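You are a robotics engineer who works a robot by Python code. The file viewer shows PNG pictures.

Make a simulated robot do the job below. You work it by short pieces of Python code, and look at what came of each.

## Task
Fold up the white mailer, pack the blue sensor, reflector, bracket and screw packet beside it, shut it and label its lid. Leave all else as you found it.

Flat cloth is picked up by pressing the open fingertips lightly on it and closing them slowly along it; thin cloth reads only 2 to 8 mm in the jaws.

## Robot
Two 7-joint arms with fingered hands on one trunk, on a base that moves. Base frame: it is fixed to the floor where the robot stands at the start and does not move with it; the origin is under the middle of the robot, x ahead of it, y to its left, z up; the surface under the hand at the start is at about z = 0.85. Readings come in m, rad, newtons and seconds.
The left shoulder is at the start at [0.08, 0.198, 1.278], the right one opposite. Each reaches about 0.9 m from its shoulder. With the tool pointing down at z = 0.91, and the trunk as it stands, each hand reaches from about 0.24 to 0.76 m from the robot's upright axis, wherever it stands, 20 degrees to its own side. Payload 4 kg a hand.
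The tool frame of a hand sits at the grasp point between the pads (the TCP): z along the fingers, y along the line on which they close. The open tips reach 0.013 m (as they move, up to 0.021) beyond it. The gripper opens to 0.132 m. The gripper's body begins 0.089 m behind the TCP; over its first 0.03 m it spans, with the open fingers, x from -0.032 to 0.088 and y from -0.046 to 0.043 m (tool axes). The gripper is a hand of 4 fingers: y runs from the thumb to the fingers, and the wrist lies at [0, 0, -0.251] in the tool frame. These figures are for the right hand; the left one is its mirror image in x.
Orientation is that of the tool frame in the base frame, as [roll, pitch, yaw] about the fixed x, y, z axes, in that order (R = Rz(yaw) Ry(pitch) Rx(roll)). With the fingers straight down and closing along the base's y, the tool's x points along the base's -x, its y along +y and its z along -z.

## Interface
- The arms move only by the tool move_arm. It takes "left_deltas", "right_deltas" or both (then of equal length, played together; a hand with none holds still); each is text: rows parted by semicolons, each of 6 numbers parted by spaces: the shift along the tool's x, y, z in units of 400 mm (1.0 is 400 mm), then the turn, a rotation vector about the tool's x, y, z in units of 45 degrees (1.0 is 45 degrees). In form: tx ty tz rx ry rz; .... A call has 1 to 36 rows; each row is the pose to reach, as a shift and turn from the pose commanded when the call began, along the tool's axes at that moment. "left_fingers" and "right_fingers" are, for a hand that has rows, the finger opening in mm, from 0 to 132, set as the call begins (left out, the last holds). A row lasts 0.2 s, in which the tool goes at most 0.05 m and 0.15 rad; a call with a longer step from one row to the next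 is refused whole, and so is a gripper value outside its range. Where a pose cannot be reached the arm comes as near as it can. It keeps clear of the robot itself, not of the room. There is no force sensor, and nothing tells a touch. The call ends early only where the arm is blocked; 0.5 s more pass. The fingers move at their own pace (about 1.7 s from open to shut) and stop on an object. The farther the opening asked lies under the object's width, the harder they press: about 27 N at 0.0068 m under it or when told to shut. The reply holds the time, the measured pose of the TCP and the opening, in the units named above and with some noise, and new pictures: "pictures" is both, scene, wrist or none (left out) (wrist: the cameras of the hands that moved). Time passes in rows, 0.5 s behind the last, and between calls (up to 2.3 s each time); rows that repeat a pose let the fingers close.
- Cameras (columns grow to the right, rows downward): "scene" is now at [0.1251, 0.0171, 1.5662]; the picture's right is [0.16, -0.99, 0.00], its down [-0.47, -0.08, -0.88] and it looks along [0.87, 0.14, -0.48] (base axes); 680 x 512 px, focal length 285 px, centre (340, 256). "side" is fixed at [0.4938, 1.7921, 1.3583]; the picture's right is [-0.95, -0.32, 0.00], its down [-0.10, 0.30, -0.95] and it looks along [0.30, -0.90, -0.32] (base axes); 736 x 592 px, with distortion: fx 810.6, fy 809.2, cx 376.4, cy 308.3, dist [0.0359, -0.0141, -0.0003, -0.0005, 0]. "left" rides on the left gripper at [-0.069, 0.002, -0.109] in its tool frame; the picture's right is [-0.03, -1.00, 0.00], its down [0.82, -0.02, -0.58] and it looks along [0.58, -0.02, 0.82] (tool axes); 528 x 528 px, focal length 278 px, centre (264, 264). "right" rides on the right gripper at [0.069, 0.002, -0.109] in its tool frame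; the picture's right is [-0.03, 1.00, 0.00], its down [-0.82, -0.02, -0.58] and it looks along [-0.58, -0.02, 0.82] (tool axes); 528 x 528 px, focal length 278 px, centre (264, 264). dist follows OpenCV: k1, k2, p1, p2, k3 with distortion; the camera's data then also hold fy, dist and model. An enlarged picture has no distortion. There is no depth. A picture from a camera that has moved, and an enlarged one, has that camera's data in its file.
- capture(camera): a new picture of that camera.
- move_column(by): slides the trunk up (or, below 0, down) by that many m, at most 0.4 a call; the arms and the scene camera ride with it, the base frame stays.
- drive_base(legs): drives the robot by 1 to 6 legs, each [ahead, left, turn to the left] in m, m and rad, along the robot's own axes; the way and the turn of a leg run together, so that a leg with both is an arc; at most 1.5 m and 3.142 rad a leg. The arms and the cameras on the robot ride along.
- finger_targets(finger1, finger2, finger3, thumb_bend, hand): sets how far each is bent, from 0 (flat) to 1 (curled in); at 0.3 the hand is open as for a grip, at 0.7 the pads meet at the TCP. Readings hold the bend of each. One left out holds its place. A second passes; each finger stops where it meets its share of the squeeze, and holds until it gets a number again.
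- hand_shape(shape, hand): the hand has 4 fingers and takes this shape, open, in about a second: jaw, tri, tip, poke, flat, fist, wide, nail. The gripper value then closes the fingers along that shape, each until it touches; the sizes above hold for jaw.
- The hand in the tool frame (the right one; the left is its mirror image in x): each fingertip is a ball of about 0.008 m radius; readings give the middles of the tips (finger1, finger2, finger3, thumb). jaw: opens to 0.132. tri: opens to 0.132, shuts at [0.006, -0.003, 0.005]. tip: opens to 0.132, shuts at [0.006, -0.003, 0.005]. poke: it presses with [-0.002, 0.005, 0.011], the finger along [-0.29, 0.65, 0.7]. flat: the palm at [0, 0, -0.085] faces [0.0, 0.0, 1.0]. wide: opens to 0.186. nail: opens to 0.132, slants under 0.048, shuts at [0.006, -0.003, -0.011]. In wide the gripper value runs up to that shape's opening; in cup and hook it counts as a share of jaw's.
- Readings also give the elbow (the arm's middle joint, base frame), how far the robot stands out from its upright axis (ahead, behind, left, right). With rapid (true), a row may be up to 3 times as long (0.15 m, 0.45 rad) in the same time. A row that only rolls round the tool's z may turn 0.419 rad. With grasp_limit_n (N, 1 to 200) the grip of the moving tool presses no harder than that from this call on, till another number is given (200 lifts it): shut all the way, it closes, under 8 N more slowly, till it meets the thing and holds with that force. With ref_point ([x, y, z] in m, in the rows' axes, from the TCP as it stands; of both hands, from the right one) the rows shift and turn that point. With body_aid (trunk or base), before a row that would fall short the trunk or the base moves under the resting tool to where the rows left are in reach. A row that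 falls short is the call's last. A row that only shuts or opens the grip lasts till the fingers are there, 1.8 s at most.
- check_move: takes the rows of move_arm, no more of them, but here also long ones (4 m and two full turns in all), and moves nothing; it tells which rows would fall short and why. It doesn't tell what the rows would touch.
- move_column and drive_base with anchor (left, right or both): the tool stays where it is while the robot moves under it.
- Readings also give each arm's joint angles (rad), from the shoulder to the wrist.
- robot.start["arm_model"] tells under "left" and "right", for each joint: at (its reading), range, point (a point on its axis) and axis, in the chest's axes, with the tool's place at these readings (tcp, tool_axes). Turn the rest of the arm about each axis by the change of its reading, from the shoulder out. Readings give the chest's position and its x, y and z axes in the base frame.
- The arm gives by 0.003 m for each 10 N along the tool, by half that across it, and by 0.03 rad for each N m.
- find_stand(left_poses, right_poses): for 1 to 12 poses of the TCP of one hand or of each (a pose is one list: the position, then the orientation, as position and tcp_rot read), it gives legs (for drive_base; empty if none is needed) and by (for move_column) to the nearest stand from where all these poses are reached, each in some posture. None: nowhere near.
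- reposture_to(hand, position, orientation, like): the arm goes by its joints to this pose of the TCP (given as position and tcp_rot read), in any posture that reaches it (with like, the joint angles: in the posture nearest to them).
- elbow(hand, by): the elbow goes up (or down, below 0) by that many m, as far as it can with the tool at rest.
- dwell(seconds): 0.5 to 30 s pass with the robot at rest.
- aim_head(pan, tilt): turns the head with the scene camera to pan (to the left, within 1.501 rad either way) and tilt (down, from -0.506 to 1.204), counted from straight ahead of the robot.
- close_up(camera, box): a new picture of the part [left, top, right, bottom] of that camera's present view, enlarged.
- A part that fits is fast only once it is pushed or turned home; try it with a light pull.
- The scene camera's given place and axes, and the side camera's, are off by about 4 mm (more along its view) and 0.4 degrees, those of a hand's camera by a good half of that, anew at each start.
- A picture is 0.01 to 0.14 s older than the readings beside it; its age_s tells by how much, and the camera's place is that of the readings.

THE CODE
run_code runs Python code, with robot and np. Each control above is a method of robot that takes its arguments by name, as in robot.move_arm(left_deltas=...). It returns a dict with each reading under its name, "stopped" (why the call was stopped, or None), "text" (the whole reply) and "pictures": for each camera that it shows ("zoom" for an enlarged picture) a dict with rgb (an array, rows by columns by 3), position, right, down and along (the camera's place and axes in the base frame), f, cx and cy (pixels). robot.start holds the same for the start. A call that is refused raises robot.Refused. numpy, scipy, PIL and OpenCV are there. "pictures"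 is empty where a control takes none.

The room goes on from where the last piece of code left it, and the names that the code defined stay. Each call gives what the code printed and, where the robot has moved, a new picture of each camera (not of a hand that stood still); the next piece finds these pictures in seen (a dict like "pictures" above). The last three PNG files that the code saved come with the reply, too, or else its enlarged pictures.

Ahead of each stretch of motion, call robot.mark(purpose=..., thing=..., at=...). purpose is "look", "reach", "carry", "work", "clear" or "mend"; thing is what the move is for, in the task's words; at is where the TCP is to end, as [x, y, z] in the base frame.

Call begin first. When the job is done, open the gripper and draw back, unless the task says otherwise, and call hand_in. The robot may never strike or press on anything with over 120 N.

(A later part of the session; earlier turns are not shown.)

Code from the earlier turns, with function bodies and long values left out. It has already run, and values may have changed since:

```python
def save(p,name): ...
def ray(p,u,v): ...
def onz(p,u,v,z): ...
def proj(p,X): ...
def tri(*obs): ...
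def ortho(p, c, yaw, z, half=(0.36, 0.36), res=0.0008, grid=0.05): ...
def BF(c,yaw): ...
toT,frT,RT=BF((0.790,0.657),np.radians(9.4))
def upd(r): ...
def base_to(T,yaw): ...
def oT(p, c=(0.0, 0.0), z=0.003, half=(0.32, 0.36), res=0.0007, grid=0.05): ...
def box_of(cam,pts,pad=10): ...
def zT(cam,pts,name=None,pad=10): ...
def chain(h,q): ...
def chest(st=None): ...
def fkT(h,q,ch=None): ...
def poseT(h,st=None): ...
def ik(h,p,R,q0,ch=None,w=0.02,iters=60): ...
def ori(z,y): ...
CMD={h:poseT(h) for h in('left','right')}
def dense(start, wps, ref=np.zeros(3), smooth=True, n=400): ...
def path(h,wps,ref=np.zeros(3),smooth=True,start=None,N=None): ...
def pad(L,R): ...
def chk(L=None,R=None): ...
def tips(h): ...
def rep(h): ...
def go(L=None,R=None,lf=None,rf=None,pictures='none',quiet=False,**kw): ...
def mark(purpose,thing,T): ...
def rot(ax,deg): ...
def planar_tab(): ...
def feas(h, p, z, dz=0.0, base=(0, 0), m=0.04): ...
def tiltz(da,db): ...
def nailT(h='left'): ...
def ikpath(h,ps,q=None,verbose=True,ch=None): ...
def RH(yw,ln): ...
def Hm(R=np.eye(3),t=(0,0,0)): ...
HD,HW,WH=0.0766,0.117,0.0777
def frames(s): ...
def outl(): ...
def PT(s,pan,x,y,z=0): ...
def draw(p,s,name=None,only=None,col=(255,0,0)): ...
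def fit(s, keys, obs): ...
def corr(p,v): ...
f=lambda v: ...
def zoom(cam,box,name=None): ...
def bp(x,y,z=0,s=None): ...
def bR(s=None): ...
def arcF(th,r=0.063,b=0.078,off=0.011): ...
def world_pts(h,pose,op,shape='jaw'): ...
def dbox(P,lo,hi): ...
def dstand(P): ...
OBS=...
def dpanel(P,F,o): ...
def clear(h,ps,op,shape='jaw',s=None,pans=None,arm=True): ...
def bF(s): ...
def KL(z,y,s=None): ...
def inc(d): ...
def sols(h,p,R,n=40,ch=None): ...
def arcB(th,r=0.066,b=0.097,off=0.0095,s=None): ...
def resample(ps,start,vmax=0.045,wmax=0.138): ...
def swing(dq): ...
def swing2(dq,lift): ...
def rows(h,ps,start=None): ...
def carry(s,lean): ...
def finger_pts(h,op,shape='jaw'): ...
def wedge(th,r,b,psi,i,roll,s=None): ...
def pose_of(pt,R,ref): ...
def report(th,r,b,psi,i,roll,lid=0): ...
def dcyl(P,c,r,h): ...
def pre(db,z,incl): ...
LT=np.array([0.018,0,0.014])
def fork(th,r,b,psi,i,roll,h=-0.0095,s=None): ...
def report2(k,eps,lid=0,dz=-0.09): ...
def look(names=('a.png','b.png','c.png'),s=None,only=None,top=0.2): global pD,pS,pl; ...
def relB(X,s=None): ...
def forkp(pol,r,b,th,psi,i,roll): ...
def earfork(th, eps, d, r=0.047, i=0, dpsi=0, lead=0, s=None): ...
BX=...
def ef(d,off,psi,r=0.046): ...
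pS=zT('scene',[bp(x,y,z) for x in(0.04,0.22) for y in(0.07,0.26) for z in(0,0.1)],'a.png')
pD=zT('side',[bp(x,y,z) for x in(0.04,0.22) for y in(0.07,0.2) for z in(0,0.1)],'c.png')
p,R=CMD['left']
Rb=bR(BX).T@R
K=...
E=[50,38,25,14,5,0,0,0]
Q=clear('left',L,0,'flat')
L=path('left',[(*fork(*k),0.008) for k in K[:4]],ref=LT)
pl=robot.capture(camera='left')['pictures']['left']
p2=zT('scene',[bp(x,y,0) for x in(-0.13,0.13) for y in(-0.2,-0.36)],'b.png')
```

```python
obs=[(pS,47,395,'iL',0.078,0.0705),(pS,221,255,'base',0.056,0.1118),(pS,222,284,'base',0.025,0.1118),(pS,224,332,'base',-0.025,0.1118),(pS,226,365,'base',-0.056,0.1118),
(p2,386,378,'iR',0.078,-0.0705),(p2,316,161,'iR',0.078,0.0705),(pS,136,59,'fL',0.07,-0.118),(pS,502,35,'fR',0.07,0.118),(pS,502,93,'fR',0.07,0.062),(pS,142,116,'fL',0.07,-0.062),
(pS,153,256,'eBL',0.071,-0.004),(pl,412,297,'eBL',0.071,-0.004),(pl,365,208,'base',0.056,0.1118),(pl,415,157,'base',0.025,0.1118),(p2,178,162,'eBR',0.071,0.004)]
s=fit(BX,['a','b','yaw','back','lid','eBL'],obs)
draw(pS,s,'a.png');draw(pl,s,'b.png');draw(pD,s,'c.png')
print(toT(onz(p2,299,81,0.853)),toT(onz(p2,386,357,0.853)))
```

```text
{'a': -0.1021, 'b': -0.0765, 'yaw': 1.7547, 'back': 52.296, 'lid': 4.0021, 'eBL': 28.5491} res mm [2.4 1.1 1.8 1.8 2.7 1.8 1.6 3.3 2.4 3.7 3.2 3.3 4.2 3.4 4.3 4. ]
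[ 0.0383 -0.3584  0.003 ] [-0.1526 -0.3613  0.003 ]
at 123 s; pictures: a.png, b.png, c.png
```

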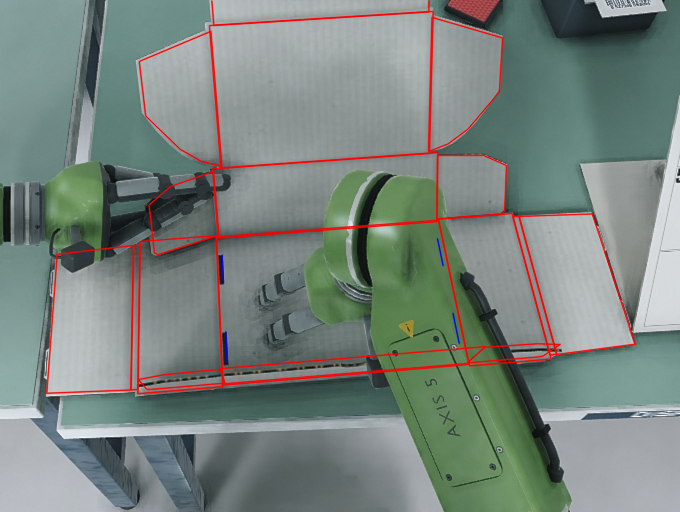

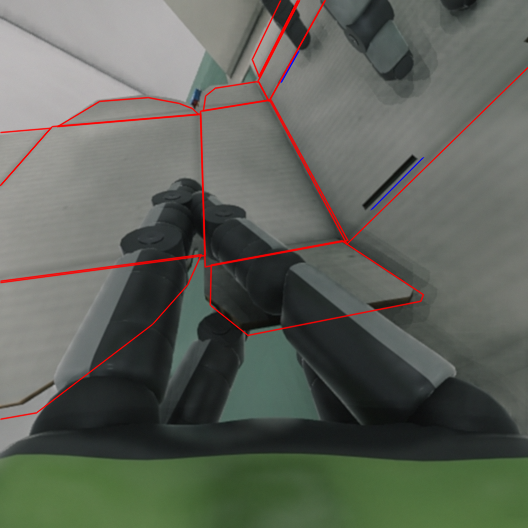

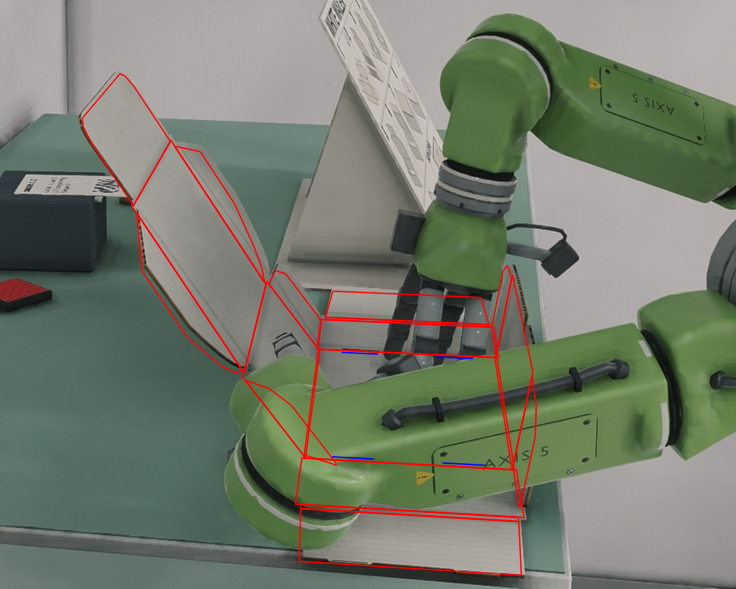

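```python
BX.update(s);BX['lid']=0
def forkpar(pose,s=None):
    s=s or BX;p,R=pose;X=relB(p+R@LT);pol=np.degrees(np.arctan2(X[2]-0.002,X[0]-HD));r=np.hypot(X[2]-0.002,X[0]-HD)
    th=pol+np.degrees(np.arcsin(0.0095/r));Rb=bR(s).T@R;t=np.radians(th);n=np.array([np.sin(t),0,-np.cos(t)]);tt=np.array([np.cos(t),0,np.sin(t)]);z=Rb[:,2]
    return dict(th=th,r=np.sqrt(r*r-0.0095**2),b=X[1],psi=-np.degrees(np.arcsin(z@n)),i=np.degrees(np.arctan2(-z@tt,-z[1])),roll=np.degrees(np.arctan2(Rb[0,0],-Rb[2,0])))
print(forkpar(CMD['left']));print(forkpar(poseT('left')))
f0=forkpar(CMD['left'])
report2((f0['th'],f0['r'],f0['b'],f0['psi'],f0['i'],f0['roll']),28.5,0,0)
K=[(72,0.049,0.115,6,12,76),(88,0.050,0.115,18,13,90),(103,0.051,0.115,20,12,100),(118,0.052,0.115,22,11,110)]
for k in K:
    for e in (0,6,12):report2(k,e,0,0)
L=path('left',[(*fork(*k),0.008) for k in K],ref=LT)
print(len(L));Q=clear('left',L,0,'flat');print(Q[[0,len(Q)//2,-1]].round(2));chk(L)
for th in(100,110,118):
  for lid in(0,-10,-20):
    print(th,lid,end=' ');clear('right',[poseT('right')],0.132,s=dict(BX,back=th,lid=lid),pans=['lid','tuck','back','fR'])
```

```text
{'th': np.float64(61.427615437578844), 'r': np.float64(0.04467367200672916), 'b': np.float64(0.11517114456822711), 'psi': np.float64(-10.791306614525073), 'i': np.float64(10.320752679965752), 'roll': np.float64(61.3581219621784)}
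{'th': np.float64(60.86446789464162), 'r': np.float64(0.04607873758553904), 'b': np.float64(0.1181242292905916), 'psi': np.float64(-11.418106458874888), 'i': np.float64(10.132042501466291), 'roll': np.float64(61.11492963195084)}
(np.float64(61.427615437578844), np.float64(0.04467367200672916), np.float64(0.11517114456822711), np.float64(-10.791306614525073), np.float64(10.320752679965752), np.float64(61.3581219621784)) 28.5 reach 0.582 n 18 {'eBLU': -6, 'eBLL': 0, 'backL': 0, 'fLL': 12}
(72, 0.049, 0.115, 6, 12, 76) 0 reach 0.634 n 10 {'lens': 2, 'eBLU': 7, 'eBLL': -1, 'backL': -1, 'fLL': 10, 'lidL': 13}
(72, 0.049, 0.115, 6, 12, 76) 6 reach 0.634 n 10 {'lens': 2, 'eBLU': -1, 'eBLL': -1, 'backL': -1, 'fLL': 10, 'lidL': 13}
(72, 0.049, 0.115, 6, 12, 76) 12 reach 0.634 n 10 {'lens': 2, 'eBLU': -8, 'eBLL': 0, 'backL': -1, 'fLL': 10, 'lidL': 13}
(88, 0.05, 0.115, 18, 13, 90) 0 reach 0.644 n 13 {'eBLU': -6, 'eBLL': 0, 'backL': 0, 'fLU': 11, 'fLL': 11, 'lidL': 13}
(88, 0.05, 0.115, 18, 13, 90) 6 reach 0.644 n 13 {'eBLU': -10, 'eBLL': 0, 'backL': 0, 'fLU': 11, 'fLL': 11, 'lidL': 13}
(88, 0.05, 0.115, 18, 13, 90) 12 reach 0.644 n 13 {'eBLU': -9, 'eBLL': 0, 'backL': 0, 'fLU': 11, 'fLL': 11, 'lidL': 13}
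(103, 0.051, 0.115, 20, 12, 100) 0 reach 0.618 n 12 {'eBLU': -7, 'eBLL': 0, 'backL': 0, 'fLU': 6, 'fLL': 13, 'lidL': 12}
(103, 0.051, 0.115, 20, 12, 100) 6 reach 0.618 n 12 {'eBLU': -10, 'eBLL': 0, 'backL': 0, 'fLU': 6, 'fLL': 13, 'lidL': 12}
(103, 0.051, 0.115, 20, 12, 100) 12 reach 0.618 n 12 {'eBLU': -9, 'eBLL': 0, 'backL': 0, 'fLU': 6, 'fLL': 13, 'lidL': 12}
(118, 0.052, 0.115, 22, 11, 110) 0 reach 0.591 n 17 {'eBLU': -7, 'eBLL': -1, 'backU': 14, 'backL': 0, 'fLU': 1, 'fLL': 13, 'lidU': 14, 'lidL': 12}
(118, 0.052, 0.115, 22, 11, 110) 6 reach 0.591 n 17 {'eBLU': -9, 'eBLL': 0, 'backU': 14, 'backL': 0, 'fLU': 1, 'fLL': 13, 'lidU': 14, 'lidL': 12}
(118, 0.052, 0.115, 22, 11, 110) 12 reach 0.591 n 17 {'eBLU': -9, 'eBLL': 0, 'backU': 14, 'backL': 0, 'fLU': 1, 'fLL': 13, 'lidU': 14, 'lidL': 12}
9
left ik err 0.0002 {'table': '17@0', 'tray': '18@2', 'lens': '2@2'}
[[ 0.25  0.3   0.02  0.98  2.04 -2.13 -0.72  0.  ]
 [ 0.21  0.69 -0.13  0.54  2.09 -2.44 -1.13  0.  ]
 [ 0.22  0.32  0.04  1.04  2.11 -2.49 -1.19  0.  ]]
9 rows: every row is in reach
left fingertips at the last pose, as now bent (base frame): [[0.693, 0.68, 0.929], [0.737, 0.686, 0.908], [0.741, 0.691, 0.895], [0.697, 0.699, 0.926]]
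100 0 right ik err 0.0001 {'table': '2@0', 'tuck': '25@0'}
100 -10 right ik err 0.0001 {'table': '2@0'}
100 -20 right ik err 0.0001 {'table': '2@0'}
110 0 right ik err 0.0001 {'table': '2@0', 'lid': '3@0', 'tuck': '-26@0'}
110 -10 right ik err 0.0001 {'table': '2@0', 'lid': '18@0', 'tuck': '11@0'}
110 -20 right ik err 0.0001 {'table': '2@0', 'lid': '29@0'}
118 0 right ik err 0.0001 {'table': '2@0', 'lid': '-18@0', 'tuck': '-52@0', 'back': '22@0'}
118 -10 right ik err 0.0001 {'table': '2@0', 'lid': '-4@0', 'tuck': '-29@0', 'back': '22@0'}
118 -20 right ik err 0.0001 {'table': '2@0', 'lid': '10@0', 'tuck': '8@0', 'back': '22@0'}
at 123 s; pictures: scene, side
```

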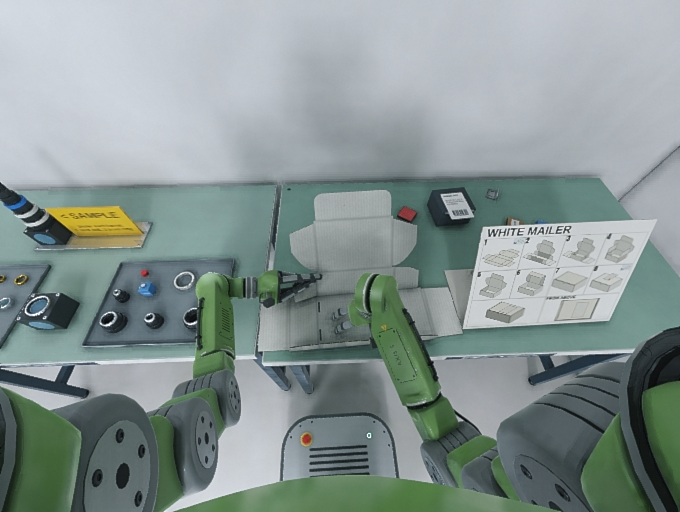

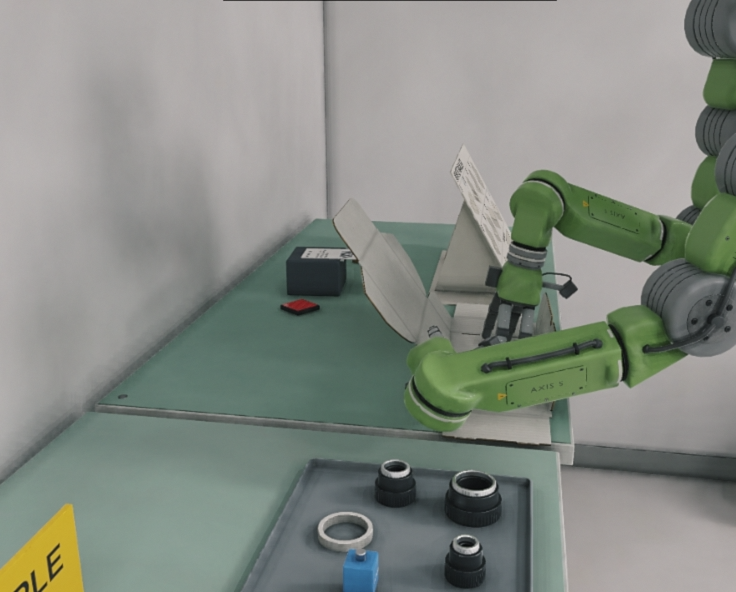

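```python
K=[(75,0.046,0.116,0,14,75),(92,0.047,0.116,14,15,91)]
L=path('left',[(*fork(*k),0.006) for k in K],ref=LT)
print(len(L));Q=clear('left',L,0,'flat')
m=min((OBS['lens'](np.array([p-0.251*R[:,2]]))-0.058).min() for p,R in L);print(m)
if m>0.011 and 'every row' in chk(L):
    mark('work','white mailer back wall',L[-1][0]);go(L);rep('right')
    BX.update(back=88,eBL=8);look(top=0.28)
    pl=robot.capture(camera='left')['pictures']['left'];draw(pl,BX,'c.png');
```

```text
5
left ik err 0.0 {'table': '18@0', 'lens': '18@2'}
0.018366698368725544
5 rows: every row is in reach
left fingertips at the last pose, as now bent (base frame): [[0.727, 0.683, 0.938], [0.762, 0.692, 0.905], [0.761, 0.696, 0.892], [0.727, 0.702, 0.934]]
TEXT ["left joints allow a turn about the tool's z of: [1.92, -4.363]"]
left at [-0.0367  0.0574  0.0556] err mm [-0.6949 -1.4723  1.8469] rot err [-0.0014 -0.0043  0.0018] open 0.0 
 q [0.222, 0.419, 0.007, 0.874, 2.117, -2.431, -0.988] elbow [-0.2629  0.2324  0.238 ] 
 tips tool [[-0.018, 0.0462, 0.0156], [0.0185, 0.0172, 0.0126], [0.0179, -0.0089, 0.0143], [-0.0184, 0.0327, -0.0041]] 
 tips T [[-58.1, 34.1, 96.9], [-21.4, 37.3, 68.2], [-22.0, 42.7, 42.6], [-54.3, 56.3, 89.0]]
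right at [-0.1129 -0.0829  0.0184] err mm [-2.9357 -0.9214  9.0573] rot err [-0.0082  0.0049 -0.0035] open 0.1318 
 q [-0.389, -0.201, 0.147, 1.974, 2.334, 2.162, 1.054] elbow [-0.438  -0.2019  0.193 ] 
 tips tool [[0.018, 0.0774, 0.0058], [-0.0176, 0.0743, 0.0043], [-0.018, -0.073, 0.0054], [0.0178, -0.0737, 0.004]] 
 tips T [[-139.7, -8.5, 8.8], [-104.9, -6.8, 16.9], [-84.6, -152.7, 17.0], [-119.6, -158.2, 11.7]]
at 124 s; pictures: scene, left, side, a.png, b.png, c.png
```

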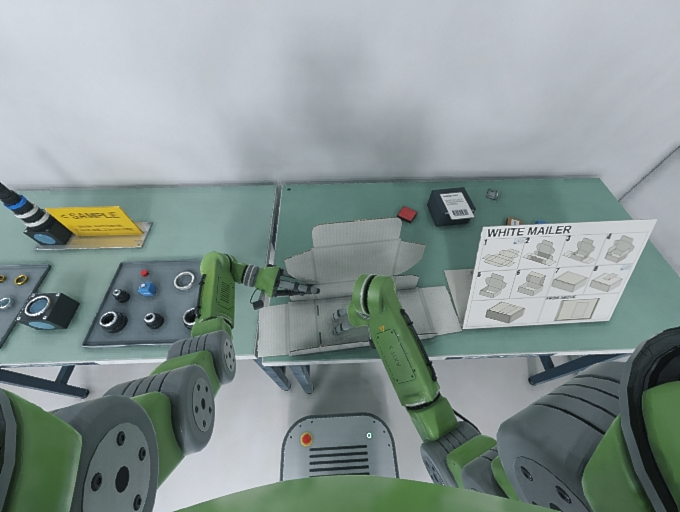

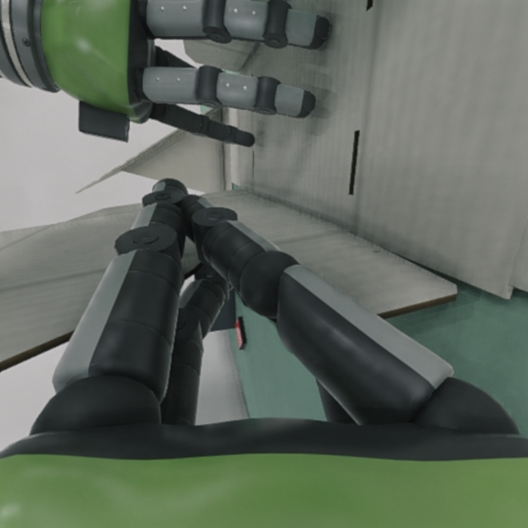

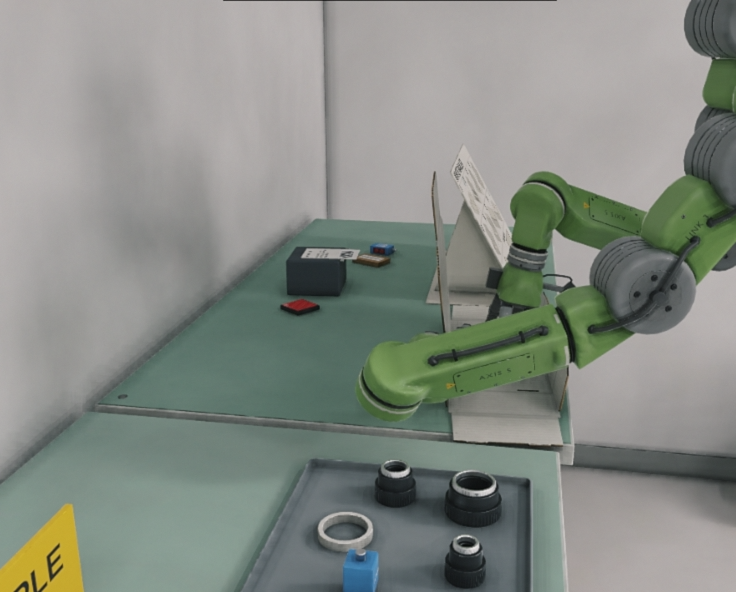

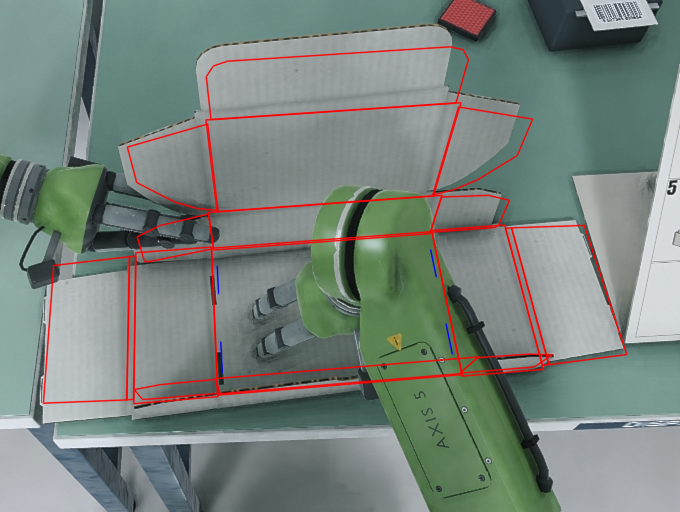

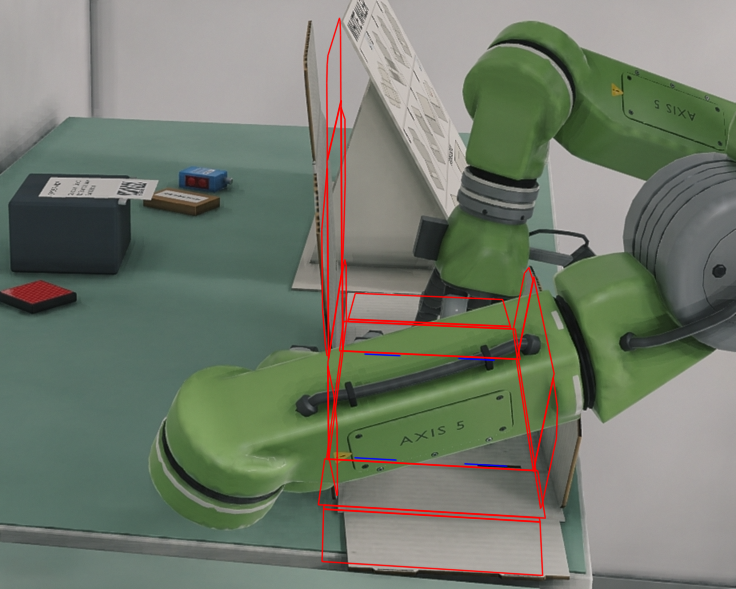

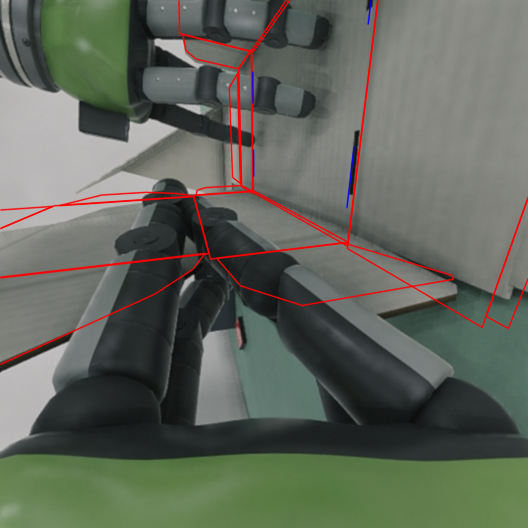

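```python
save(pS,'a.png');save(pD,'b.png')
```

```text
at 124 s; pictures: a.png, b.png
```

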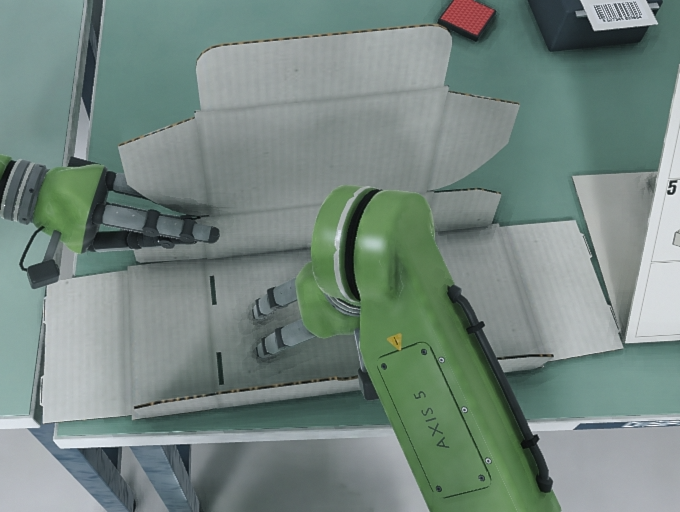

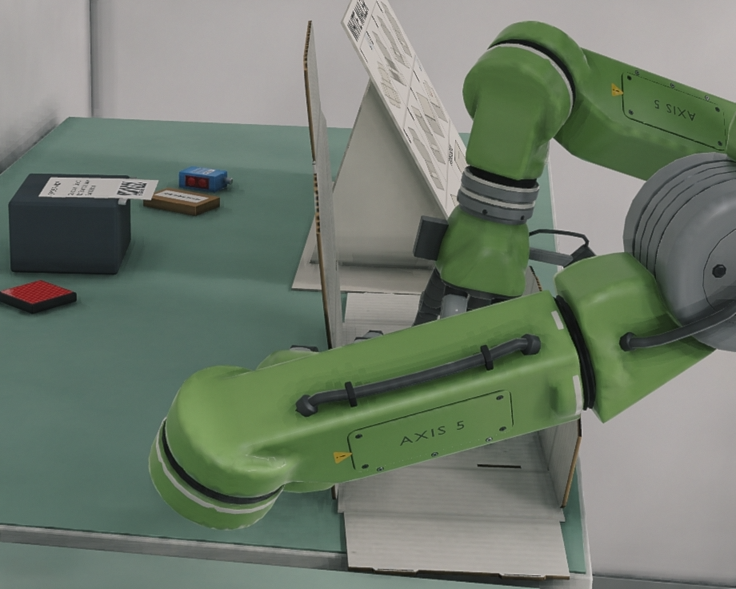

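```python
obs=[(pS,43,422,'iL',0.078,0.0705),(pS,212,276,'base',0.056,0.1118),(pS,214,305,'base',0.025,0.1118),(pS,219,352,'base',-0.025,0.1118),(pS,222,384,'base',-0.056,0.1118),
(pS,622,347,'iR',0.078,-0.0705),(pS,575,220,'iR',0.078,0.0705),(pS,118,146,'fL',0.07,-0.118),(pS,519,103,'fR',0.07,0.118),
(pl,457,290,'eBL',0.071,-0.004,0),(pl,357,131,'base',0.025,0.1118),(pl,351,194,'base',0.056,0.1118),(pD,348,569,'iL',0.078,-0.0705),(pD,569,575,'iL',0.078,0.0705),(pS,502,193,'eBR',0.0723,0.058)]
s=fit(BX,['a','b','yaw','back','lid','eBL'],obs)
BX.update(s)
print(forkpar(CMD['left']));print(forkpar(poseT('left')));print(relB(tips('left')))
draw(pl,s,'a.png');draw(pS,s,'b.png')
print(toT(onz(pS,572,175,0.853)),toT(onz(pS,625,343,0.853)))
```

```text
{'a': -0.1069, 'b': -0.0743, 'yaw': 4.2553, 'back': 83.6821, 'lid': -0.072, 'eBL': -3.3619} res mm [1.1 1.9 2.7 1.3 1.6 2.5 2.  1.5 0.5 6.1 3.9 2.4 1.7 0.6 1.1]
{'th': np.float64(80.60272592600559), 'r': np.float64(0.049518607959642066), 'b': np.float64(0.10969166092225717), 'psi': np.float64(13.158740578302156), 'i': np.float64(17.98284245503602), 'roll': np.float64(87.29270068650214)}
{'th': np.float64(81.78588856004097), 'r': np.float64(0.05111802979275903), 'b': np.float64(0.10829166846868717), 'psi': np.float64(13.365434505186577), 'i': np.float64(17.65343682387174), 'roll': np.float64(87.5604123554029)}
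[[0.0568 0.1045 0.0969]
 [0.0936 0.105  0.0682]
 [0.0934 0.1104 0.0426]
 [0.0621 0.1264 0.089 ]]
[ 0.039 -0.358  0.003] [-0.153 -0.361  0.003]
at 124 s; pictures: a.png, b.png
```

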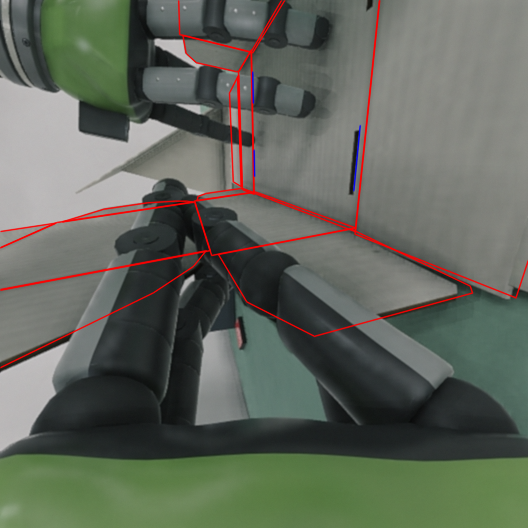

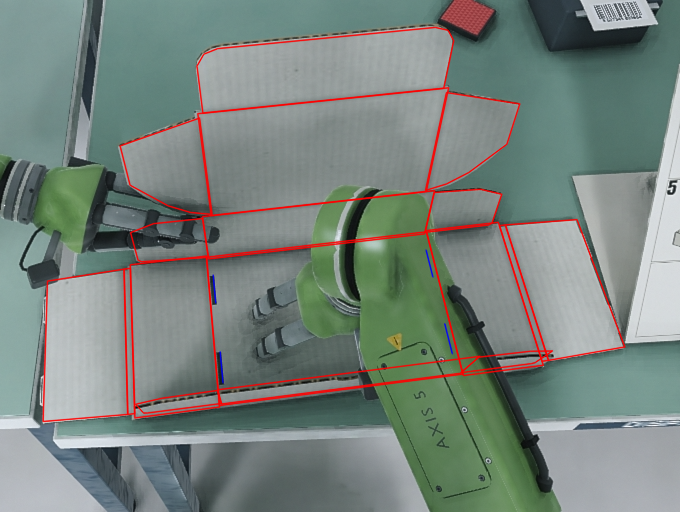

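```python
K=[(100,0.050,0.110,12,17,100),(118,0.051,0.111,12,14,113)]
for k in K:report2(k,0,0,0)
L=path('left',[(*fork(*k),0.006) for k in K],ref=LT)
print(len(L));Q=clear('left',L,0,'flat')
if 'every row' in chk(L):
    mark('work','white mailer back wall',L[-1][0]);go(L);rep('right')
    BX.update(back=114,eBL=0);look(top=0.28)
    pl=robot.capture(camera='left')['pictures']['left'];draw(pl,BX,'c.png');
```

```text
(100, 0.05, 0.11, 12, 17, 100) 0 reach 0.572 n 19 {'eBLU': 0, 'eBLL': 0, 'backU': 15, 'backL': 0, 'fLU': 8, 'fLL': 8, 'lidL': 9}
(118, 0.051, 0.111, 12, 14, 113) 0 reach 0.553 n 19 {'eBLU': 2, 'eBLL': 0, 'backU': 13, 'backL': 0, 'fLU': 6, 'fLL': 10, 'lidU': 14, 'lidL': 11}
6
left ik err 0.0 {'table': '29@0'}
6 rows: every row is in reach
left fingertips at the last pose, as now bent (base frame): [[0.681, 0.669, 0.931], [0.724, 0.682, 0.918], [0.732, 0.69, 0.895], [0.683, 0.691, 0.926]]
TEXT ["left joints allow a turn about the tool's z of: [1.571, -4.363]"]
left at [-0.0695  0.0563  0.0516] err mm [1.5361 0.0926 1.9294] rot err [-0.001  -0.0025  0.0041] open 0.0 
 q [0.272, 0.077, 0.079, 1.299, 2.026, -2.241, -1.332] elbow [-0.3581  0.2149  0.1993] 
 tips tool [[-0.018, 0.0361, 0.0158], [0.0186, 0.0106, 0.0147], [0.0183, -0.0114, 0.0144], [-0.0188, 0.0242, 0.0019]] 
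 tips T [[-99.2, 32.9, 72.7], [-55.9, 37.3, 62.9], [-48.3, 43.9, 43.3], [-95.8, 49.6, 66.1]]
right at [-0.1126 -0.0827  0.0175] err mm [-2.7057 -0.7567  8.1573] rot err [-0.0032  0.0046  0.0024] open 0.1314 
 q [-0.387, -0.199, 0.147, 1.972, 2.339, 2.162, 1.052] elbow [-0.437  -0.2023  0.1937] 
 tips tool [[0.0173, 0.0744, 0.0049], [-0.0176, 0.0743, 0.0043], [-0.018, -0.073, 0.0054], [0.0178, -0.0737, 0.004]] 
 tips T [[-138.9, -11.3, 9.3], [-105.1, -6.6, 16.4], [-83.9, -152.4, 15.7], [-118.9, -158.1, 10.4]]
at 126 s; pictures: scene, left, side, a.png, b.png, c.png
```

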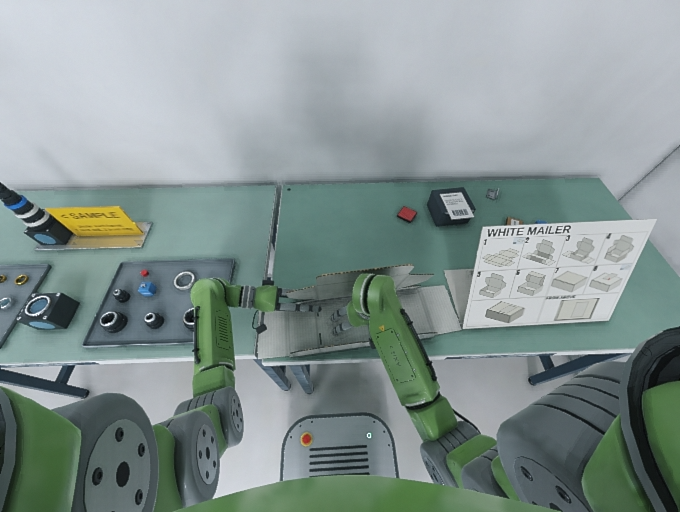

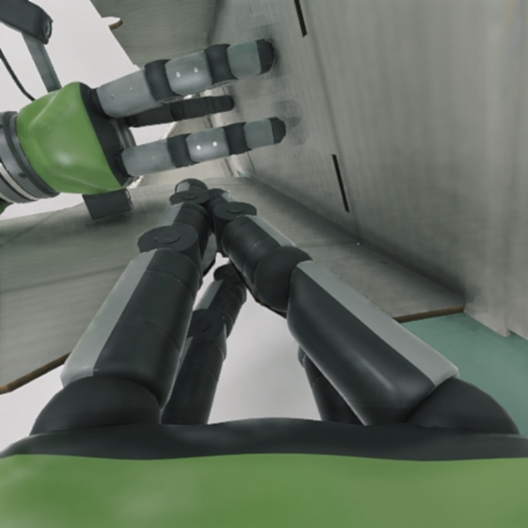

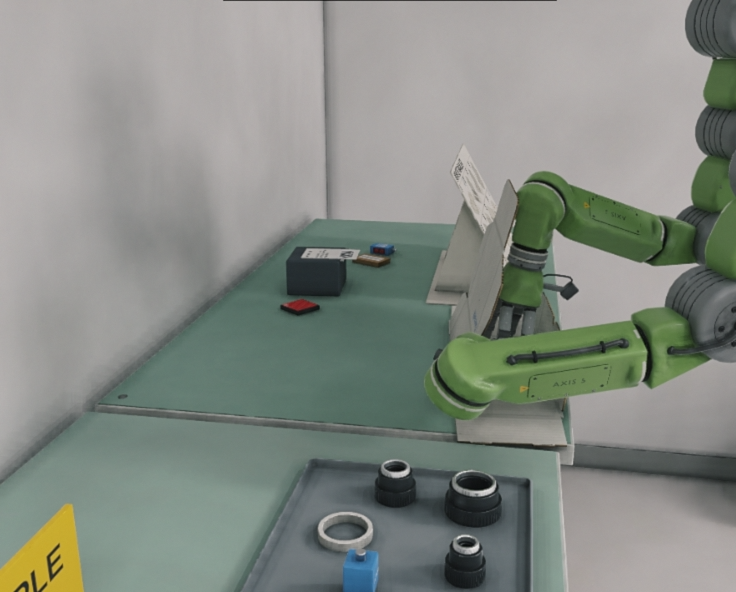

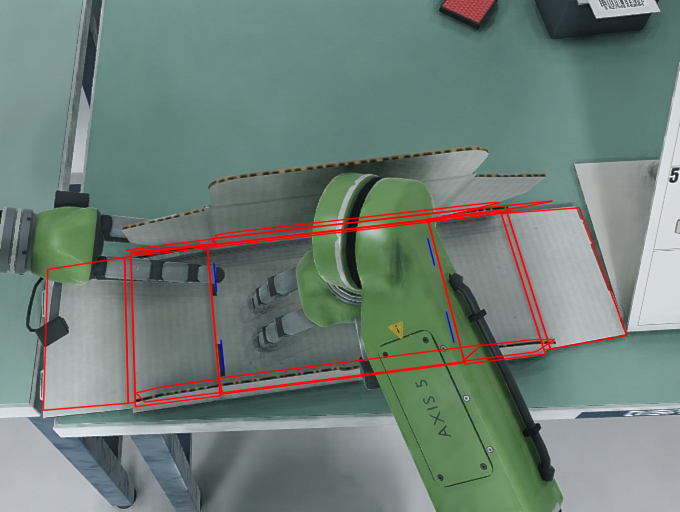

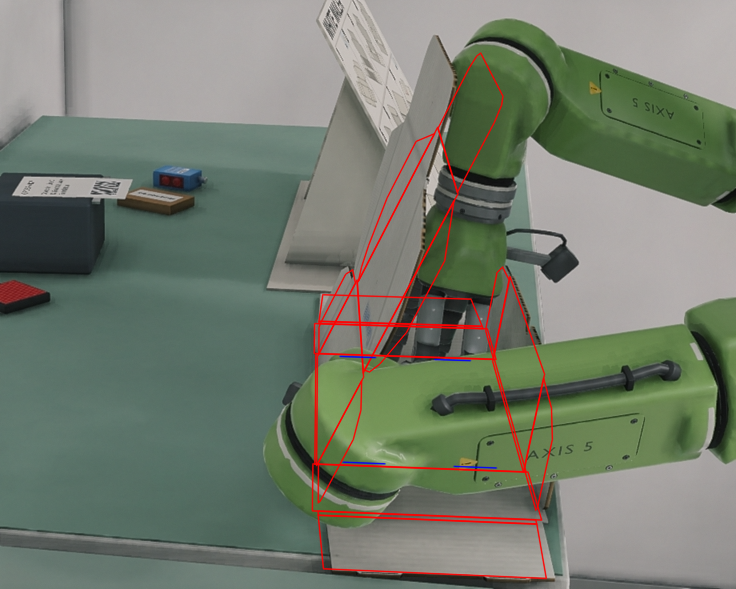

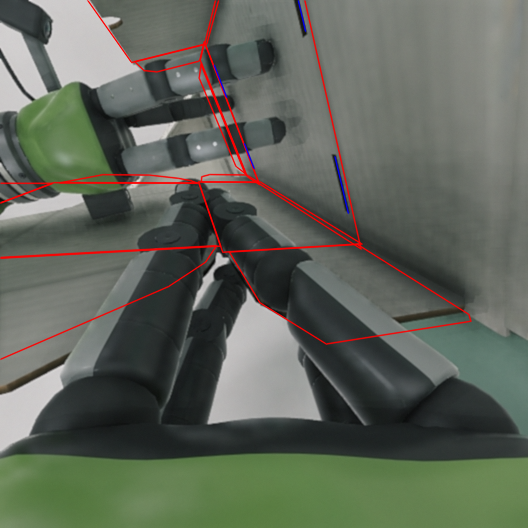

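```python
BX.update(a=-0.1085,yaw=5.0)
K=[(131,0.052,0.111,12,13,122)]
for k in K:report2(k,0,-20,0)
L=path('left',[(*fork(*k),0.005) for k in K],ref=LT)
print(len(L));Q=clear('left',L,0,'flat',s=dict(BX,back=125),pans=['oL','iL','base','eFL','front'])
if 'every row' in chk(L):
    mark('work','white mailer back wall',L[-1][0]);go(L);rep('right')
    upd(robot.dwell(seconds=30))
    BX.update(back=124,eBL=0,lid=-18);look(top=0.28)
    pl=robot.capture(camera='left')['pictures']['left'];draw(pl,BX,'c.png');
```

```text
(131, 0.052, 0.111, 12, 13, 122) 0 reach 0.538 n 22 {'eBLU': 2, 'eBLL': -1, 'backU': 12, 'backL': -1, 'fLU': 10, 'fLL': 8, 'lidU': 14, 'lidL': 11}
3
left ik err 0.0 {'table': '23@2', 'oL': '21@2', 'iL': '20@2', 'base': '30@2'}
3 rows: every row is in reach
left fingertips at the last pose, as now bent (base frame): [[0.668, 0.667, 0.91], [0.71, 0.679, 0.908], [0.72, 0.687, 0.89], [0.67, 0.684, 0.904]]
TEXT ["left joints allow a turn about the tool's z of: [1.396, -4.538]"]
left at [-0.083   0.0552  0.0479] err mm [ 2.3512 -0.3039  4.9245] rot err [-0.0054 -0.0097  0.0035] open 0.0 
 q [0.291, -0.012, 0.068, 1.393, 1.986, -2.15, -1.548] elbow [-0.3887  0.2073  0.1925] 
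 tips tool [[-0.0176, 0.0344, 0.0168], [0.0181, 0.0083, 0.0133], [0.0175, -0.0065, 0.0131], [-0.0193, 0.0229, 0.0023]] 
 tips T [[-114.0, 30.6, 62.3], [-70.4, 38.6, 59.7], [-63.6, 43.2, 47.4], [-110.9, 47.9, 56.4]]
right at [-0.1127 -0.0824  0.0174] err mm [-2.7553 -0.4444  8.0573] rot err [-0.0009  0.0039  0.0009] open 0.1315 
 q [-0.386, -0.201, 0.147, 1.972, 2.344, 2.161, 1.052] elbow [-0.4395 -0.2024  0.195 ] 
 tips tool [[0.0178, 0.0738, 0.0047], [-0.0176, 0.0743, 0.0043], [-0.018, -0.073, 0.0054], [0.0182, -0.0747, 0.0045]] 
 tips T [[-139.3, -11.6, 9.4], [-105.0, -6.3, 16.4], [-84.1, -152.1, 15.5], [-119.2, -158.7, 9.6]]
at 157 s; pictures: scene, left, side, a.png, b.png, c.png
```

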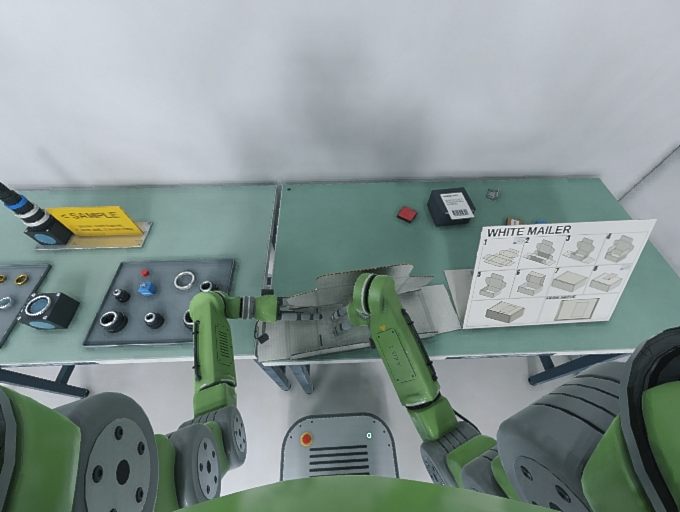

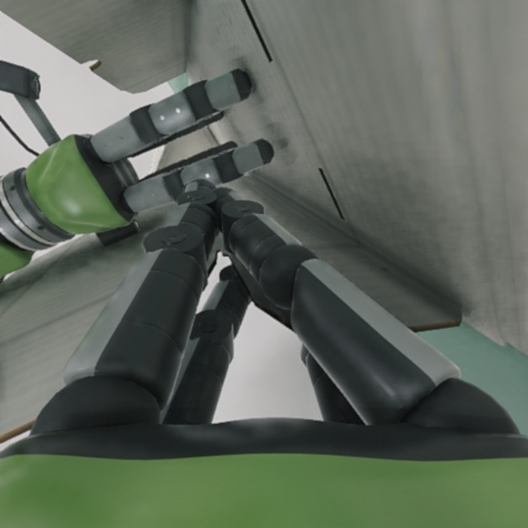

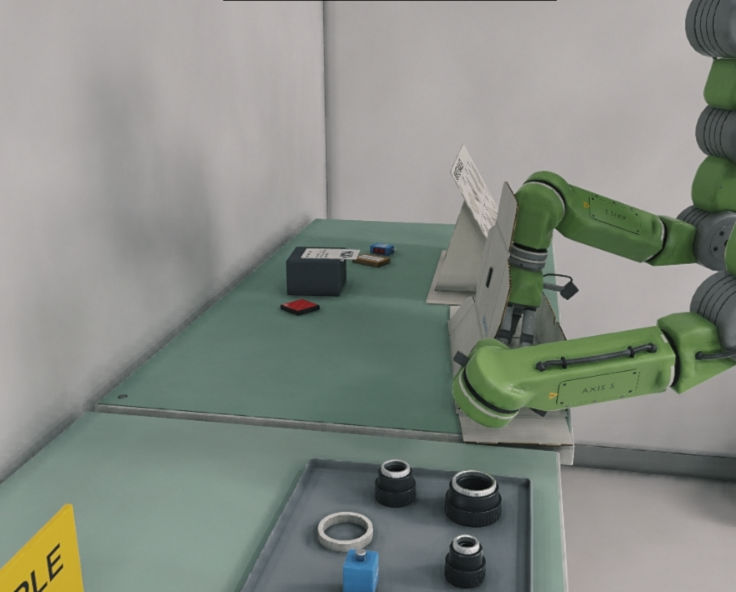

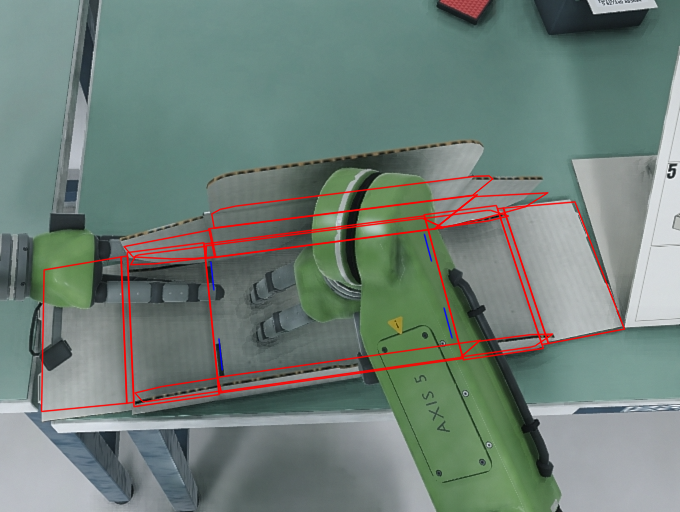

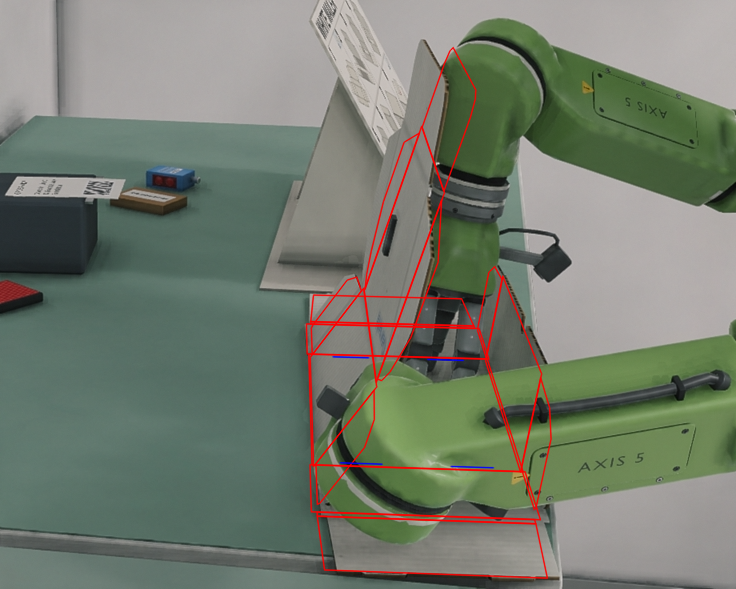

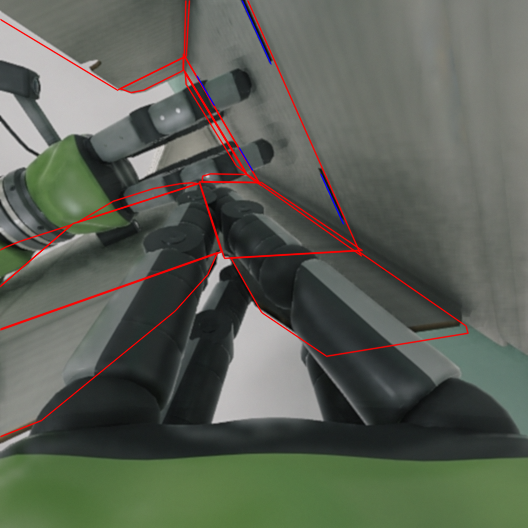

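```python
BX.update(a=-0.1115,b=-0.0725,yaw=6.6)
print(forkpar(CMD['left']))
K=[(108,0.052,0.111,5,15,104),(80,0.050,0.118,-16,16,84)]
for k in K:report2(k,15,-10,0)
L=path('left',[(*fork(*k),0.012) for k in K],ref=LT)
print(len(L));Q=clear('left',L,0,'flat')
if 'every row' in chk(L):
    upd(robot.dwell(seconds=30))
    mark('clear','white mailer back wall',L[-1][0]);go(L);rep('right')
    BX.update(back=85,eBL=20,lid=-8);look(top=0.28)
    pl=robot.capture(camera='left')['pictures']['left'];draw(pl,BX,'c.png');
```

```text
{'th': np.float64(125.80870612590891), 'r': np.float64(0.0492237047952962), 'b': np.float64(0.10740772636680575), 'psi': np.float64(12.047766304625071), 'i': np.float64(13.143241553424179), 'roll': np.float64(119.62322124537081)}
(108, 0.052, 0.111, 5, 15, 104) 15 reach 0.537 n 20 {'eBLU': -8, 'eBLL': 0, 'backU': 15, 'backL': 0, 'fLU': 13, 'fLL': 5, 'lidL': 9}
(80, 0.05, 0.118, -16, 16, 84) 15 reach 0.507 n 23 {'eBLU': 13, 'eBLL': -3, 'backL': -1, 'fLL': 5, 'lidL': 12}
6
left ik err 0.0 {'table': '27@0'}
6 rows: every row is in reach
left fingertips at the last pose, as now bent (base frame): [[0.726, 0.676, 0.931], [0.752, 0.702, 0.909], [0.748, 0.708, 0.893], [0.717, 0.69, 0.925]]
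TEXT ["left joints allow a turn about the tool's z of: [1.92, -4.014]"]
left at [-0.0535  0.0612  0.0564] err mm [-1.0341 -0.53    2.0144] rot err [ 0.0019 -0.0016  0.0009] open 0.0 
 q [0.295, -0.154, 0.129, 1.518, 1.82, -1.794, -1.037] elbow [-0.4242  0.1942  0.1916] 
 tips tool [[-0.0176, 0.0308, 0.0174], [0.0182, 0.0098, 0.0142], [0.0175, -0.0094, 0.0143], [-0.0181, 0.0214, 0.0045]] 
 tips T [[-60.1, 30.7, 80.7], [-30.5, 52.2, 60.9], [-33.7, 57.3, 42.6], [-66.1, 44.7, 75.8]]
right at [-0.1123 -0.0827  0.0175] err mm [-2.3934 -0.7071  8.1573] rot err [0.001  0.0042 0.0002] open 0.1309 
 q [-0.384, -0.201, 0.145, 1.974, 2.347, 2.157, 1.051] elbow [-0.4363 -0.2003  0.1979] 
 tips tool [[0.0178, 0.0738, 0.0047], [-0.0176, 0.0743, 0.0043], [-0.018, -0.073, 0.0054], [0.0191, -0.0747, 0.0049]] 
 tips T [[-138.9, -11.8, 9.7], [-104.6, -6.6, 16.7], [-83.8, -152.4, 15.4], [-119.7, -159.1, 9.0]]
at 189 s; pictures: scene, left, side, a.png, b.png, c.png
```

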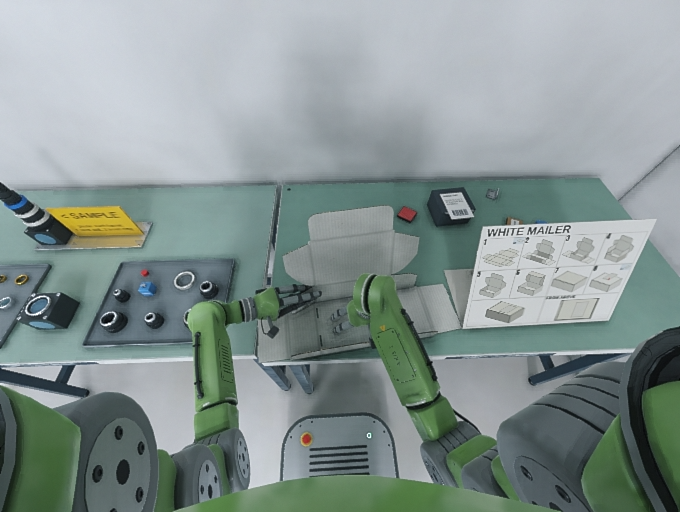

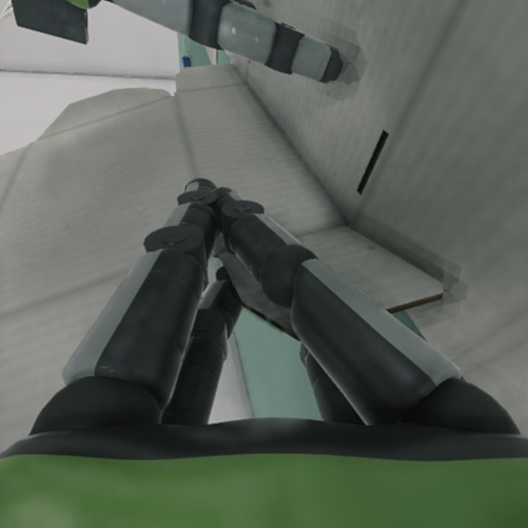

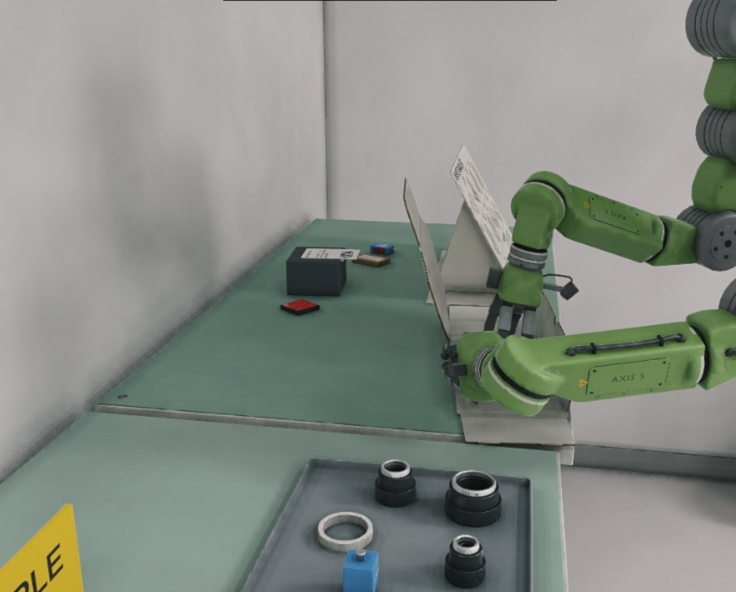

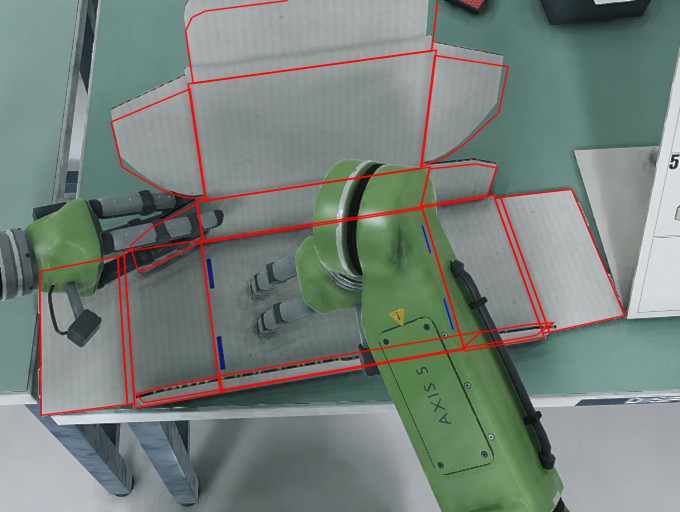

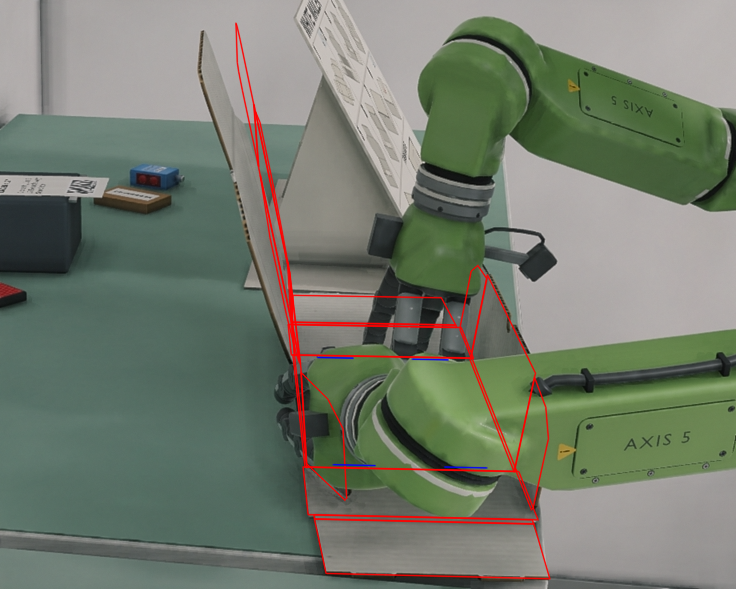

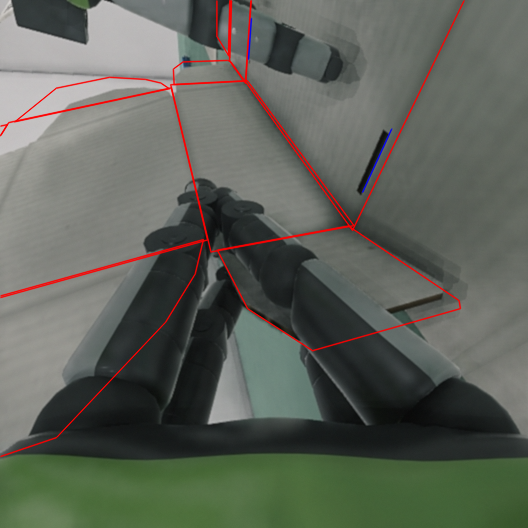

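```python
z1=zoom('left',[150,170,350,370],'a.png')
z2=zT('scene',[bp(x,y,z) for x in(0.04,0.12) for y in(0.08,0.2) for z in(0,0.09)],'b.png')
save(pS,'c.png')
print(relB(tips('left')))
```

```text
[[0.0629 0.0966 0.0807]
 [0.0948 0.1146 0.0609]
 [0.0922 0.12   0.0426]
 [0.0585 0.1112 0.0758]]
at 189 s; pictures: a.png, b.png, c.png
```

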